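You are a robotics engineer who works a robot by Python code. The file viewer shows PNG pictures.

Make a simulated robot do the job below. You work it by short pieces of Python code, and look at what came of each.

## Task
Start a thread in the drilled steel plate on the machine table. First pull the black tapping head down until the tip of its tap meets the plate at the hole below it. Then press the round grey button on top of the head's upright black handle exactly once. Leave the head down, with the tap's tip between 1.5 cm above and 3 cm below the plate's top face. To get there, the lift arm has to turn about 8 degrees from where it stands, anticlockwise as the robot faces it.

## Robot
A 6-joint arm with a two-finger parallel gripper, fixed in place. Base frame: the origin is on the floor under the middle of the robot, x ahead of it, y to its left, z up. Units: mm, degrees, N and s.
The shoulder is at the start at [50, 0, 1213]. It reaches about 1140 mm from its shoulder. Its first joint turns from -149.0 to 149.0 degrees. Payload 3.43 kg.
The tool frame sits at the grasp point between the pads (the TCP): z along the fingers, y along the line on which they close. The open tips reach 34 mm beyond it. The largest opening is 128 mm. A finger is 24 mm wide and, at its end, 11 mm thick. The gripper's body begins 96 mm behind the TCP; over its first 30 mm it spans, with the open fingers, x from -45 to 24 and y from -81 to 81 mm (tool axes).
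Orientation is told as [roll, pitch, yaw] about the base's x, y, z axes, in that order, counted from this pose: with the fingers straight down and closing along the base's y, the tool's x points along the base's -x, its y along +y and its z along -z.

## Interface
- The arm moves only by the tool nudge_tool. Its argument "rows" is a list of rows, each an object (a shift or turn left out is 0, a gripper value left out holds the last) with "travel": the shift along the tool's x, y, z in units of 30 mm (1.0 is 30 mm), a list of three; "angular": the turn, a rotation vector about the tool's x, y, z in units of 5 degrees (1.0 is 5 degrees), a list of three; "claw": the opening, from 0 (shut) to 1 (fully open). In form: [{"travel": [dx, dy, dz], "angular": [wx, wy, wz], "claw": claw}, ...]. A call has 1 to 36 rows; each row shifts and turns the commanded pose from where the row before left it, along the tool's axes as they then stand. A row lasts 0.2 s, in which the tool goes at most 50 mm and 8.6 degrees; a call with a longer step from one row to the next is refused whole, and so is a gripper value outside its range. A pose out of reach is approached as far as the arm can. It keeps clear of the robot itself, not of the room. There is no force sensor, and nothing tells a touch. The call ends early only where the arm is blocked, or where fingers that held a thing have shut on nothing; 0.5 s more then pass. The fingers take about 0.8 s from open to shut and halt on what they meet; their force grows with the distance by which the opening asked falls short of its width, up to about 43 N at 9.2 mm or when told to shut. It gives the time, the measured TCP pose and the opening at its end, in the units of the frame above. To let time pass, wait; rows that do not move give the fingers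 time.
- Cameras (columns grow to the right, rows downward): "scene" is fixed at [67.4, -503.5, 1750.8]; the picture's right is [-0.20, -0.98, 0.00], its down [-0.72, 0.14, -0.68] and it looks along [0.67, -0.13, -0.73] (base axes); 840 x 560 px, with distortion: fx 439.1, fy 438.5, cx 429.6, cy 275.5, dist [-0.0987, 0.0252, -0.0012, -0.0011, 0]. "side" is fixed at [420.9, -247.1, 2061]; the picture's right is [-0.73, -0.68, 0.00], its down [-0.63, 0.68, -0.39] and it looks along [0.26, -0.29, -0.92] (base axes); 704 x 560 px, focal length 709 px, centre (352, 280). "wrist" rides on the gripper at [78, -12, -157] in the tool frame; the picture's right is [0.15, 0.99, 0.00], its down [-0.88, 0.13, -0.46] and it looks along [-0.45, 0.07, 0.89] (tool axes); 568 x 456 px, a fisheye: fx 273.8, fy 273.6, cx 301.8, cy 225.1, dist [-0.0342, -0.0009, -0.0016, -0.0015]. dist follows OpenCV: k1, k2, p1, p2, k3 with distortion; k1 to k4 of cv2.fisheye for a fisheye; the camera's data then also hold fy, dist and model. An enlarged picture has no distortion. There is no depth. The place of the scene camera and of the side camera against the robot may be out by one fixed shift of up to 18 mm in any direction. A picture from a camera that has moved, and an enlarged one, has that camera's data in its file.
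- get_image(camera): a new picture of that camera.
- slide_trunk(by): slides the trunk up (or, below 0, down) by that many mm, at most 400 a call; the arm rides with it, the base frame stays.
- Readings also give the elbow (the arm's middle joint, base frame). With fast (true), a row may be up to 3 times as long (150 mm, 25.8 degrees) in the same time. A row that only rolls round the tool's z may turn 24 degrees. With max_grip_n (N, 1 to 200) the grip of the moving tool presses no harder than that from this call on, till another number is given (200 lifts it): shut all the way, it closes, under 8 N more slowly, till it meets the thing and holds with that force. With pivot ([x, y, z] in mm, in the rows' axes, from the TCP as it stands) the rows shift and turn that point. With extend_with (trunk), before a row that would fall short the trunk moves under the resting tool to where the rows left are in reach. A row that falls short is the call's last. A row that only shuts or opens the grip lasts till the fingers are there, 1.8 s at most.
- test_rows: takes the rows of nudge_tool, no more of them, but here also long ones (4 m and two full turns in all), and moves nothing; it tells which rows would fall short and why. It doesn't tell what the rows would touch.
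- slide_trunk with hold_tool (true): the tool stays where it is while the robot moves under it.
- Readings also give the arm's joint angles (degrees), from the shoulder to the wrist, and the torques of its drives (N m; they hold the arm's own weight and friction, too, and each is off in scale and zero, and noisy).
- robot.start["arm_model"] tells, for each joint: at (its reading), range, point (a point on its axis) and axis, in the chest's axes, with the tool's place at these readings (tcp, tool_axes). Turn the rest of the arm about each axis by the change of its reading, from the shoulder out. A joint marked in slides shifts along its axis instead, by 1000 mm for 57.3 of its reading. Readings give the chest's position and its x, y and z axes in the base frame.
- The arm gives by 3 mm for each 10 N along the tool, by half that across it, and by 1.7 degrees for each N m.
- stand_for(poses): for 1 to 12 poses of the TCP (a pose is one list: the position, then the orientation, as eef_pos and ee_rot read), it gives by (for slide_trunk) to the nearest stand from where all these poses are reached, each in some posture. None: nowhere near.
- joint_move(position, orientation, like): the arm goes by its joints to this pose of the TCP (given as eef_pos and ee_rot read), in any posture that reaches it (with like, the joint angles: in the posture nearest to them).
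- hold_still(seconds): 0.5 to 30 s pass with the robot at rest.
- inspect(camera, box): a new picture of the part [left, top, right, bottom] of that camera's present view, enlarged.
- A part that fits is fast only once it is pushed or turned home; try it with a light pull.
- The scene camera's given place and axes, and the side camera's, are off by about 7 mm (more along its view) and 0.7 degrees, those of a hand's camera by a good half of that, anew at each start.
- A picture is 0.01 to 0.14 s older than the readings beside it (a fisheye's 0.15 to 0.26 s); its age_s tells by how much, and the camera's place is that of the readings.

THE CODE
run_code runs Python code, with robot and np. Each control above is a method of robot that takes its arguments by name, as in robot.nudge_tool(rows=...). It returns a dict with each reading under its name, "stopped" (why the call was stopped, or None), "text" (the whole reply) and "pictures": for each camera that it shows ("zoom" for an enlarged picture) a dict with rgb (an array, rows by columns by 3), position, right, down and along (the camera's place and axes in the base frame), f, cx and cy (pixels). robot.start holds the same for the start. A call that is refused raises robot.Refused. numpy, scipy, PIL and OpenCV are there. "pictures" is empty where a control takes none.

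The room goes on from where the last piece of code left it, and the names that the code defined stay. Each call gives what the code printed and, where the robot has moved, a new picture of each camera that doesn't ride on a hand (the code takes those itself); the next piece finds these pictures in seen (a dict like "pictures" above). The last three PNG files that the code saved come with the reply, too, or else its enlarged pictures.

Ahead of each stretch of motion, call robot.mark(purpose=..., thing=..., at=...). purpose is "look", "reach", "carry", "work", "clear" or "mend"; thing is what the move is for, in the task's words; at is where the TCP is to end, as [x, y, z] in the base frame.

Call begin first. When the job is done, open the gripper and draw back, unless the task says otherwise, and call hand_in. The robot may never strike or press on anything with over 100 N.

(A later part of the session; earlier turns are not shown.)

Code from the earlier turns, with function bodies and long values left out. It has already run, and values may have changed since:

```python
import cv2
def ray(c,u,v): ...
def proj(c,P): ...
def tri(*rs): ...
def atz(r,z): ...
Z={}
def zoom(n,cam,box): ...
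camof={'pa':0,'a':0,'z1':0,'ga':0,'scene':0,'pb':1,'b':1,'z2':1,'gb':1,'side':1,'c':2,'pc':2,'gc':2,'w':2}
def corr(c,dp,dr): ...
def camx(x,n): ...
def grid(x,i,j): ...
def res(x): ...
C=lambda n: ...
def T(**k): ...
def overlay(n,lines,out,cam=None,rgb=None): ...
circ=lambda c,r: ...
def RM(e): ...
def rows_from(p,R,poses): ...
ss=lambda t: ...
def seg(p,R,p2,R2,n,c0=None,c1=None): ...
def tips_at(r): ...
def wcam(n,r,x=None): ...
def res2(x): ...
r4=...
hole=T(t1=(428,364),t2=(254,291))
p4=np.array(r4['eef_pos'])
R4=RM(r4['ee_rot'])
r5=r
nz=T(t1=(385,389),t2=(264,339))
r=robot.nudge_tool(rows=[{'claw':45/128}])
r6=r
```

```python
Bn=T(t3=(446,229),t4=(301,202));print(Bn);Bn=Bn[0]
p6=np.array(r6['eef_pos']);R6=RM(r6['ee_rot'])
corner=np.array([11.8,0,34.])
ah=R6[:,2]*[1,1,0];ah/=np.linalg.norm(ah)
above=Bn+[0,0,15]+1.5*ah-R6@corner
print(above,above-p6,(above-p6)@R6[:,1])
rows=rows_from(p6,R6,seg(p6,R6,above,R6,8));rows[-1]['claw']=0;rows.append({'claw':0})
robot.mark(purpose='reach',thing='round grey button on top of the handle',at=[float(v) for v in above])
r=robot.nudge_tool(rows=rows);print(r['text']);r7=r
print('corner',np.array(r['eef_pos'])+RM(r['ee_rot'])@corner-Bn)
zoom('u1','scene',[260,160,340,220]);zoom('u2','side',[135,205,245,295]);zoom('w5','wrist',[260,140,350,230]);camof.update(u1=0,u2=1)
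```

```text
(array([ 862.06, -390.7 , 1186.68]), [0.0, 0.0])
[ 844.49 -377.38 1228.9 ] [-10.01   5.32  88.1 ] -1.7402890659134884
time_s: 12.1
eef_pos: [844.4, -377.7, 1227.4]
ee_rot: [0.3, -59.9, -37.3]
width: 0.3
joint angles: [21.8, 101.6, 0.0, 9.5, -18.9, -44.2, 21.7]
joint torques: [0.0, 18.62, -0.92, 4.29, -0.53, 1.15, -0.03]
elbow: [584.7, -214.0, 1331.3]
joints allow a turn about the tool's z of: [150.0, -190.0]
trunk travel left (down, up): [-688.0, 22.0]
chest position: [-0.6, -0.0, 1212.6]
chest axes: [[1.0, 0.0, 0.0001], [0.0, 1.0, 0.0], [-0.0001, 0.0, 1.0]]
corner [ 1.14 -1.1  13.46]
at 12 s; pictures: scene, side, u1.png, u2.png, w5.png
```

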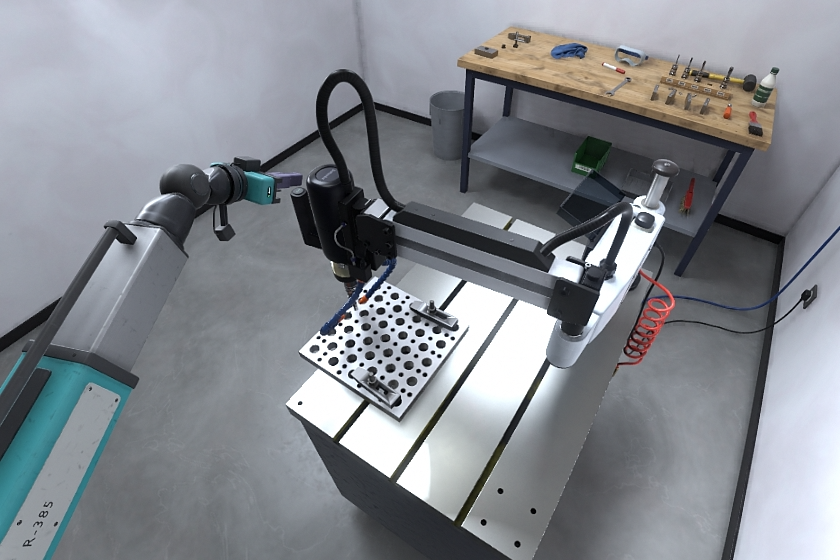

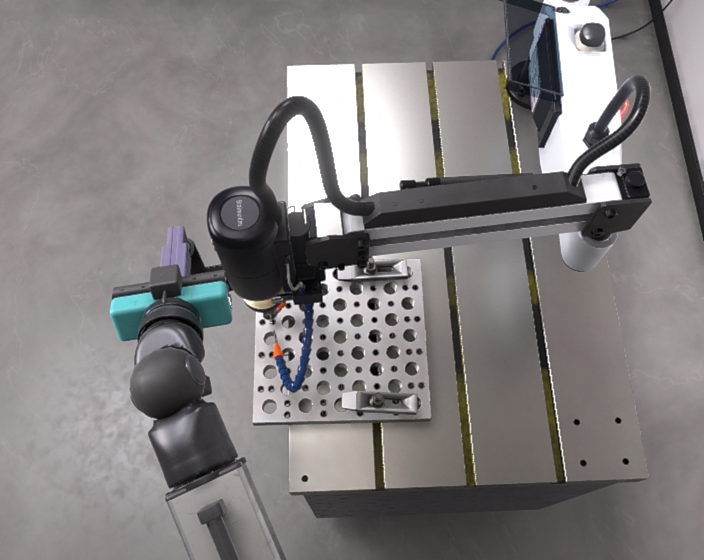

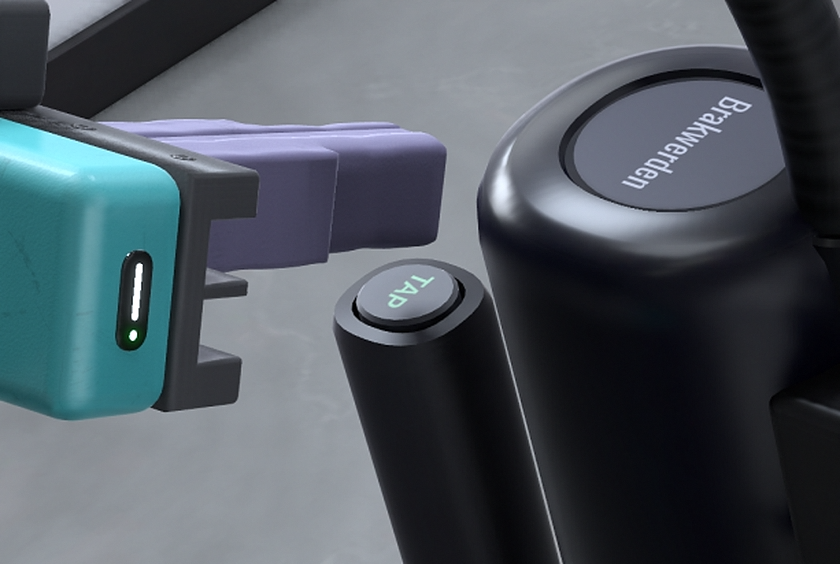

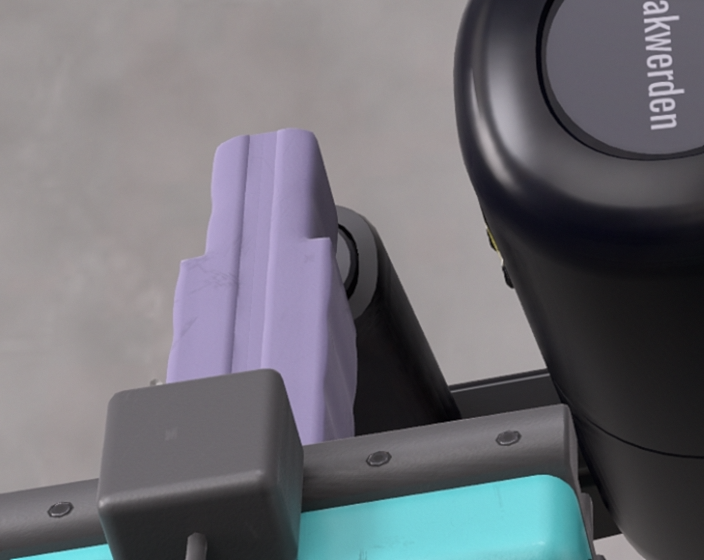

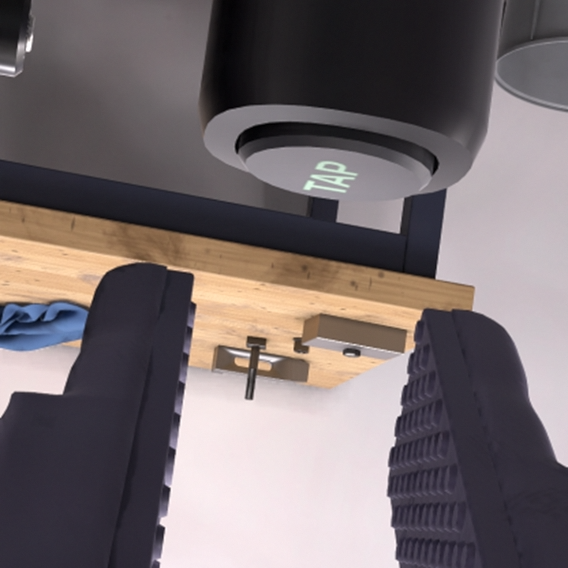

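```python
p7=np.array(r7['eef_pos']);R7=RM(r7['ee_rot'])
tgt=p7+[0,0,-21]
robot.mark(purpose='work',thing='round grey button on top of the handle',at=[float(v) for v in tgt])
r=robot.nudge_tool(rows=rows_from(p7,R7,seg(p7,R7,tgt,R7,7)));print(r['text']);r8=r
print('corner',np.array(r['eef_pos'])+RM(r['ee_rot'])@corner-Bn)
zoom('scr2','side',[490,0,620,160]);zoom('u1','scene',[260,160,340,220]);zoom('t1','scene',[320,270,390,330]);zoom('w6','wrist',[260,140,350,230])
```

```text
time_s: 13.7
eef_pos: [844.0, -378.3, 1209.7]
ee_rot: [0.2, -60.2, -37.2]
width: 0.3
joint angles: [21.8, 100.0, 0.0, 9.3, -19.7, -42.5, 22.6]
joint torques: [-0.21, 15.29, 0.13, 3.03, -0.24, 0.27, -0.02]
elbow: [582.1, -211.6, 1315.4]
joints allow a turn about the tool's z of: [150.0, -190.0]
trunk travel left (down, up): [-688.0, 22.0]
chest position: [-1.6, 0.7, 1213.4]
chest axes: [[1.0, 0.0, 0.0006], [0.0, 1.0, -0.0001], [-0.0006, 0.0001, 1.0]]
corner [ 0.84 -1.8  -4.12]
at 15 s; pictures: scene, side, u1.png, t1.png, w6.png
```

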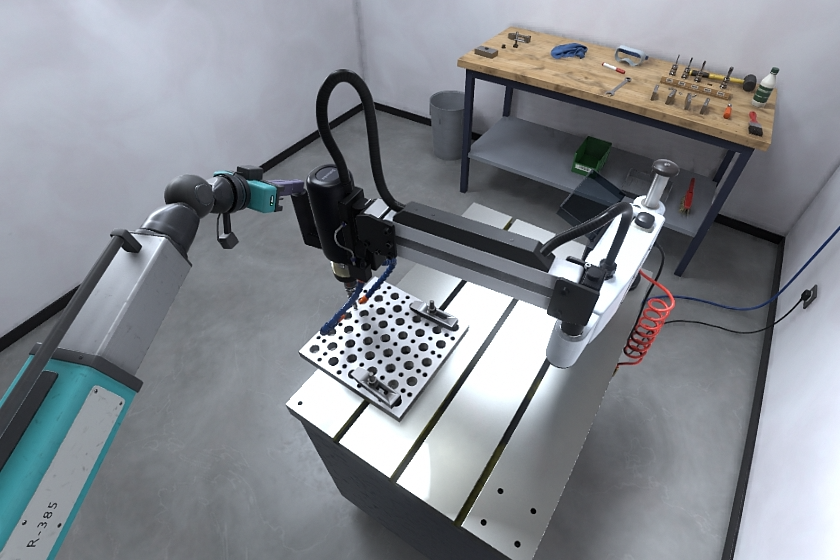

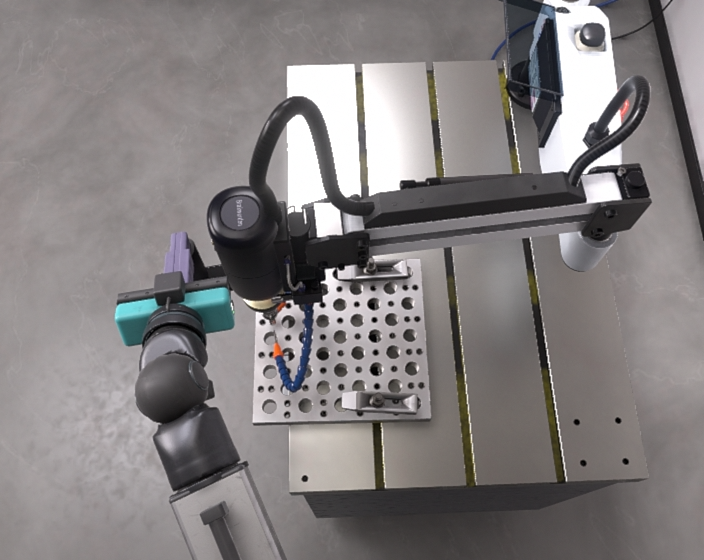

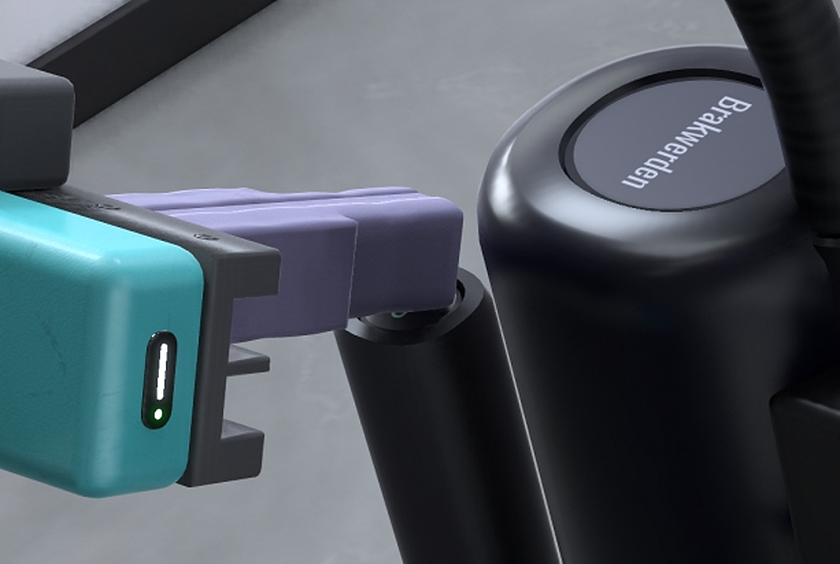

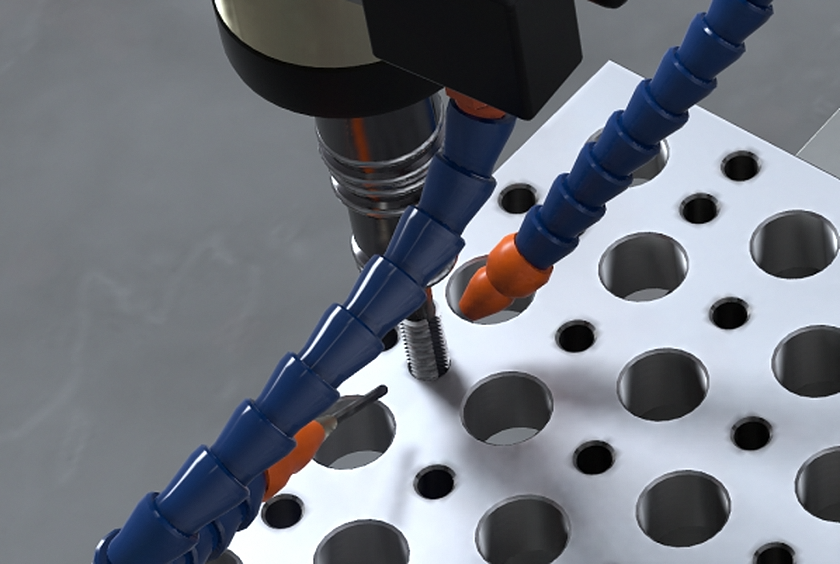

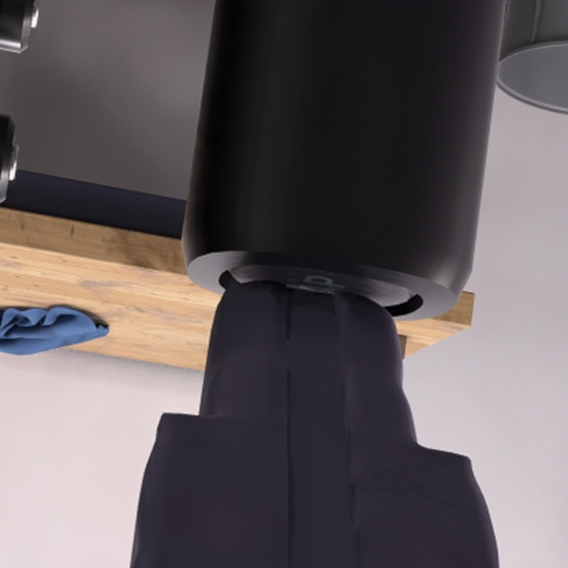

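View /workdir/runs/start0/scr2.png

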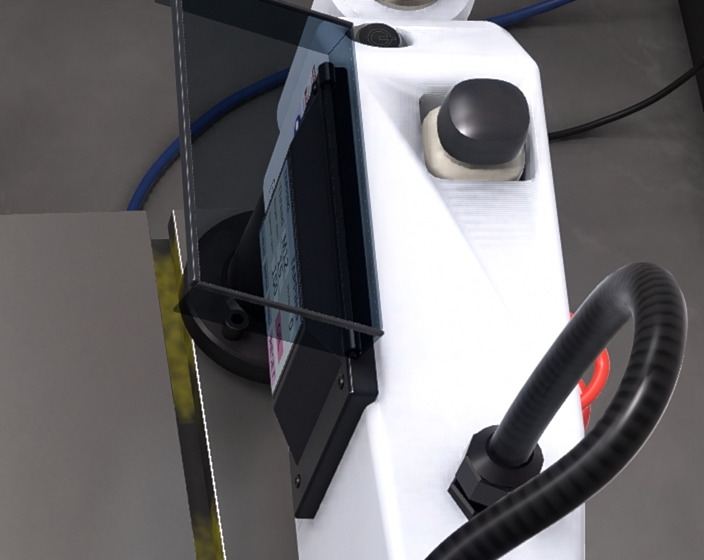

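```python
p8=np.array(r8['eef_pos']);R8=RM(r8['ee_rot'])
c1=p8+[0,0,55];end=p8+[0,0,65]-140*ah
poses=[];n=11
for i in range(1,n+1):
    t=ss(i/n);P=(1-t)**2*p8+2*t*(1-t)*c1+t*t*end
    poses.append((P,R8,1.0 if (p8-P)@ah>85 else None))
robot.mark(purpose='clear',thing='round grey button on top of the handle',at=[float(v) for v in end])
r=robot.nudge_tool(rows=rows_from(p8,R8,poses));print(r['text']);r9=r
zoom('t3','scene',[240,155,350,245]);zoom('t1','scene',[320,270,390,330]);zoom('t2','side',[230,270,350,370])
```

```text
time_s: 17.3
eef_pos: [732.8, -293.5, 1272.3]
ee_rot: [-0.1, -59.7, -36.8]
width: 128.1
joint angles: [17.9, 108.7, 0.0, 2.8, -20.9, -52.3, 23.0]
joint torques: [0.11, 16.13, 0.23, 7.75, -0.35, 0.93, -0.1]
elbow: [476.5, -138.3, 1365.5]
joints allow a turn about the tool's z of: [150.0, -190.0]
trunk travel left (down, up): [-688.0, 22.0]
chest position: [-1.1, 0.5, 1213.4]
chest axes: [[1.0, 0.0, 0.0001], [0.0, 1.0, 0.0], [-0.0001, 0.0, 1.0]]
at 18 s; pictures: scene, side, t3.png, t1.png, t2.png
```

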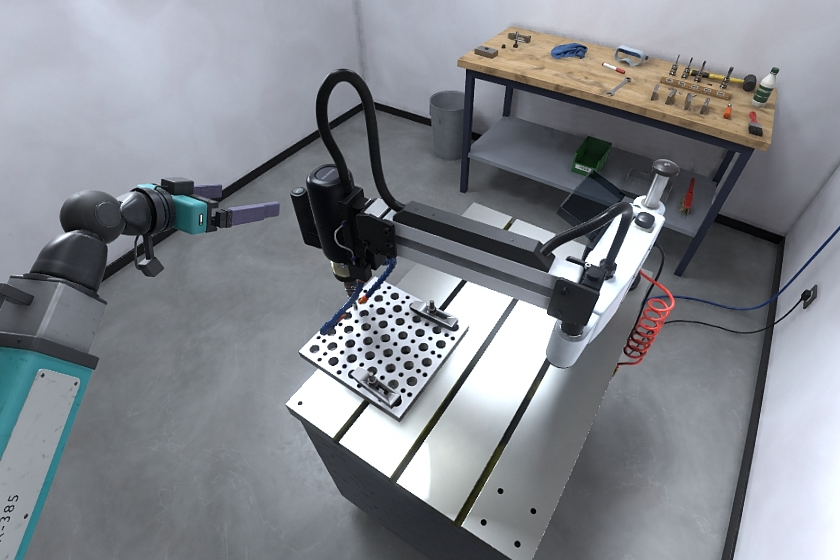

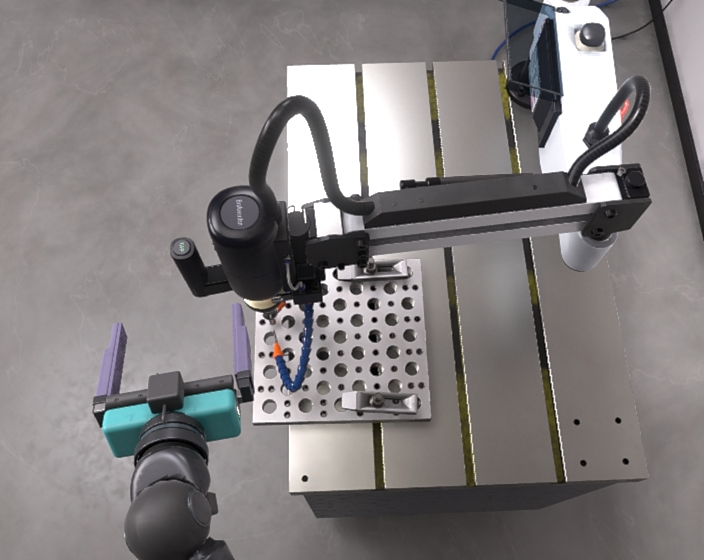

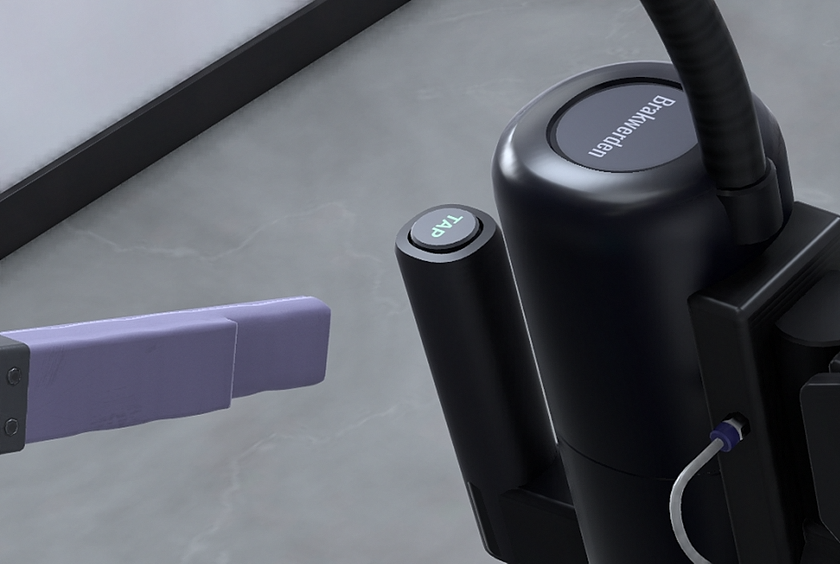

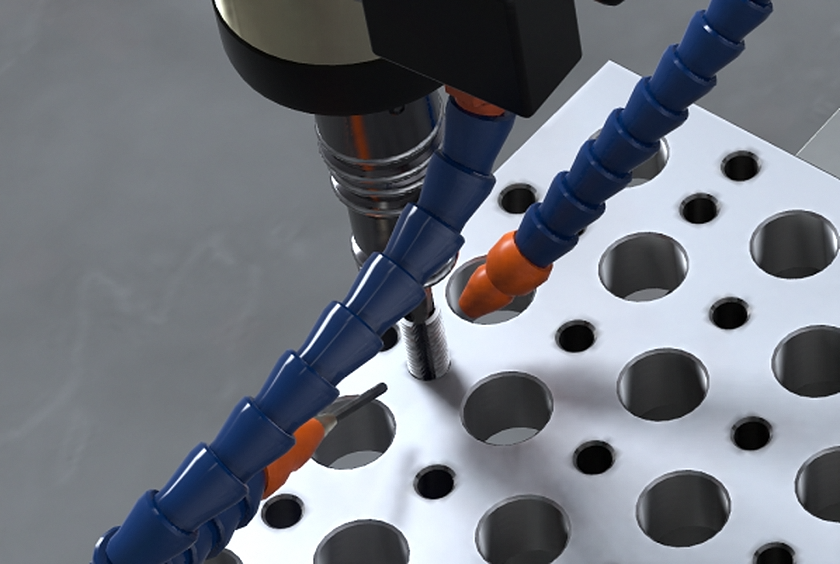

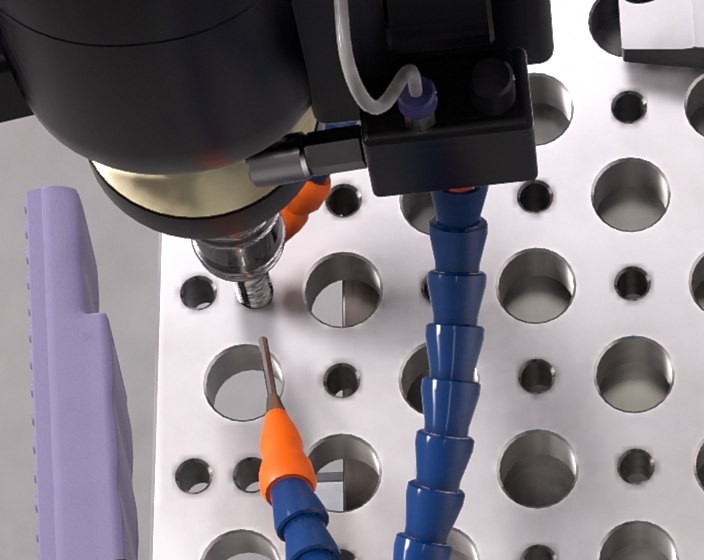

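```python
def shift(a,b,box=(440,0,780,300)):
    g=lambda im:cv2.cvtColor(im,cv2.COLOR_RGB2GRAY)
    tpl=a[230:320,460:560];m=cv2.matchTemplate(b,tpl,cv2.TM_CCOEFF_NORMED);_,mx,_,loc=cv2.minMaxLoc(m);return loc[0]-460,loc[1]-230,round(mx,2)
def orange(im):
    im=im.astype(int);m=(im[...,0]-im[...,2]>70)&(im[...,0]-im[...,1]>45);m[:170]=0;m[:,:450]=0
    ys,xs=np.nonzero(m);return round(xs.mean(),1),round(ys.mean(),1)
print(orange(Z['tap_before']['rgb']),orange(Z['t1']['rgb']))
r=robot.hold_still(seconds=4)
zoom('t1','scene',[320,270,390,330]);zoom('t2','side',[230,270,350,370]);print(r['time_s'],orange(Z['t1']['rgb']))
```

```text
(np.float64(501.3), np.float64(276.5)) (np.float64(501.2), np.float64(274.2))
23.5 (np.float64(500.7), np.float64(272.7))
at 24 s; pictures: scene, side, t1.png, t2.png
```

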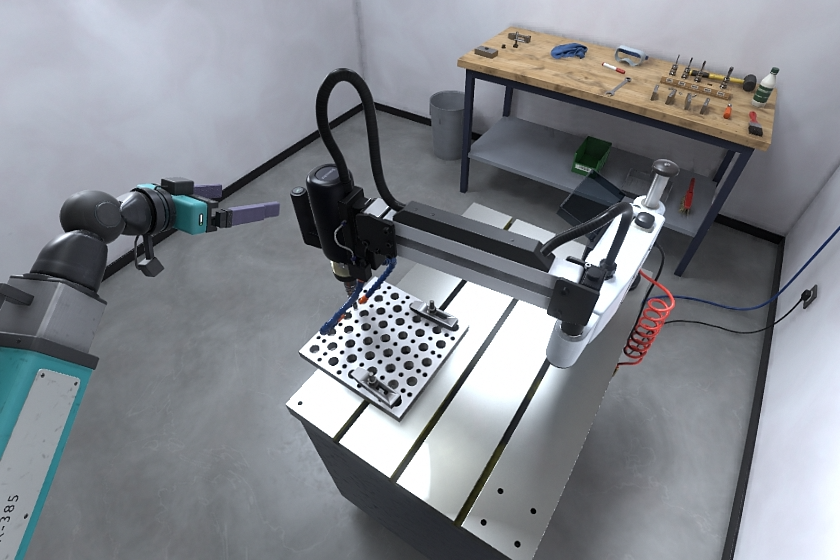

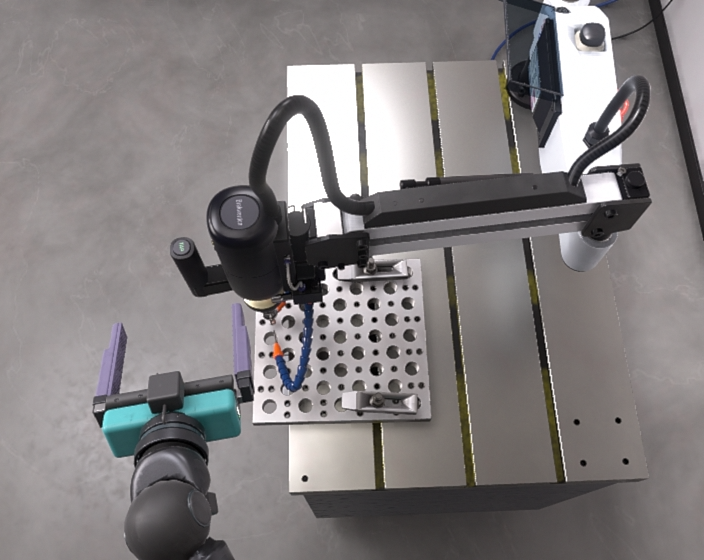

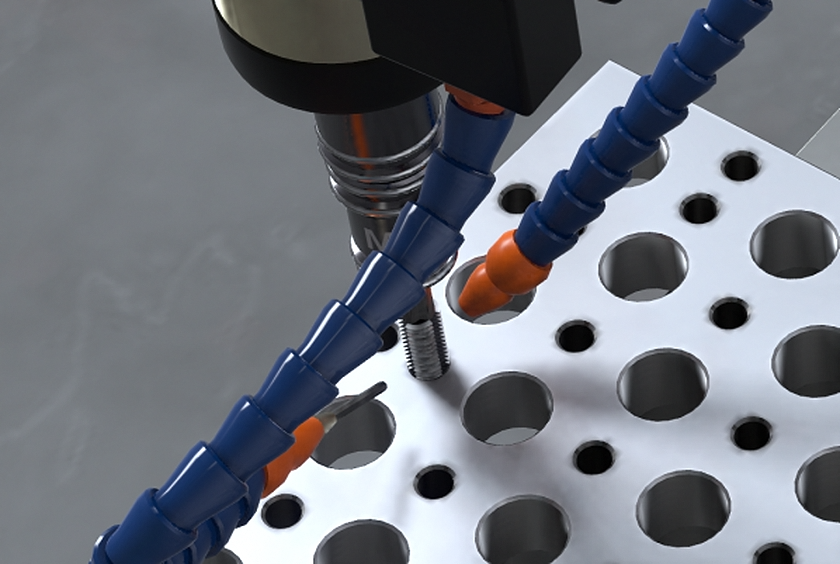

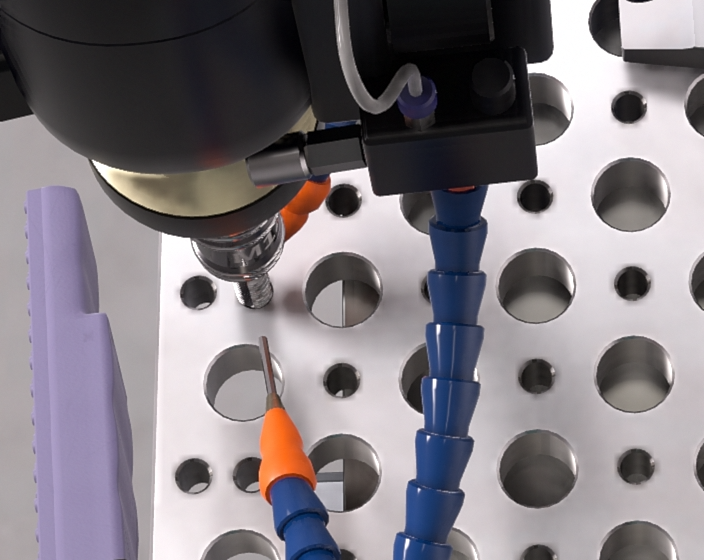

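```python
zoom('t1','scene',[320,270,390,330]);print(orange(Z['t1']['rgb']))
r=robot.hold_still(seconds=5)
zoom('t1','scene',[320,270,390,330]);zoom('t2','side',[230,270,350,370]);print(r['time_s'],orange(Z['t1']['rgb']))
```

```text
(np.float64(500.7), np.float64(272.7))
28.5 (np.float64(500.8), np.float64(272.7))
at 28 s; pictures: scene, side, t1.png, t2.png
```

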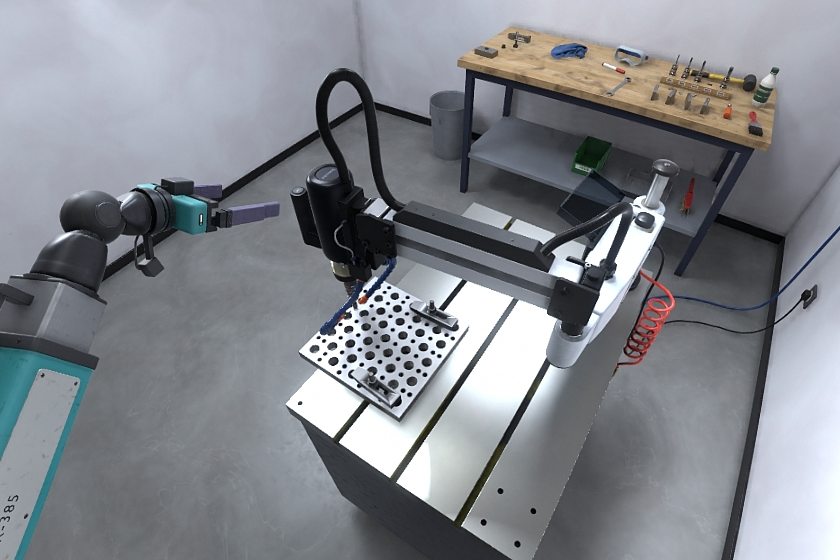

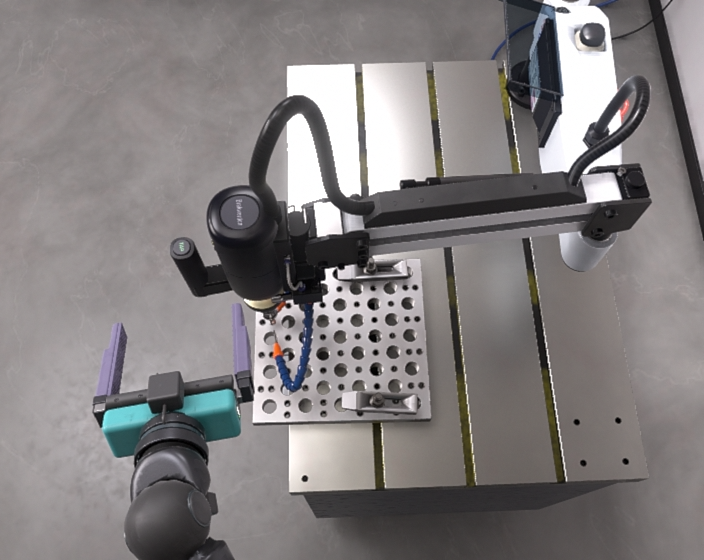

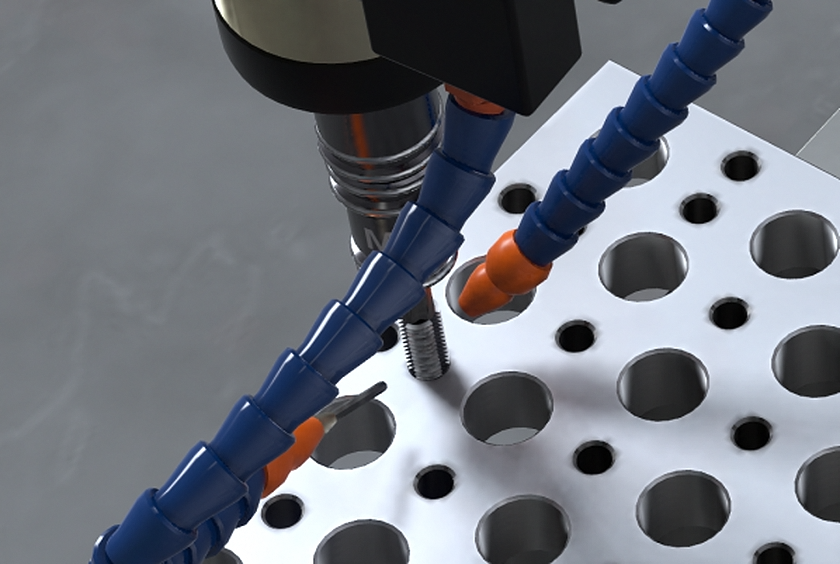

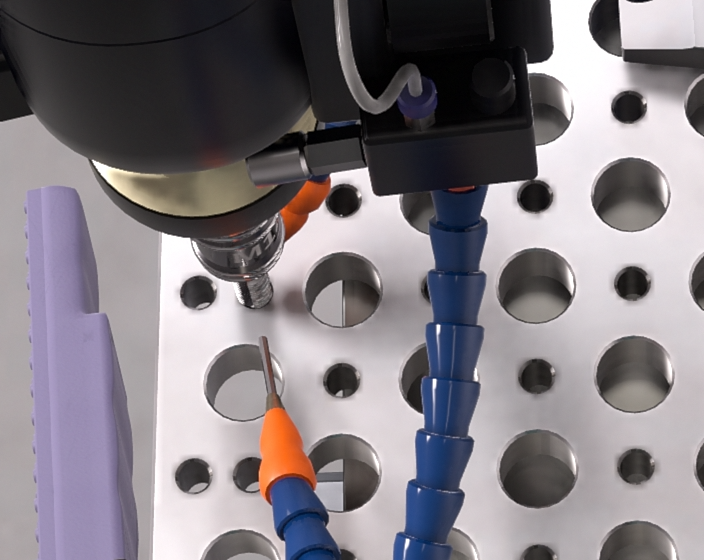

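Request:
hand_in()

```text
Handed in.
```

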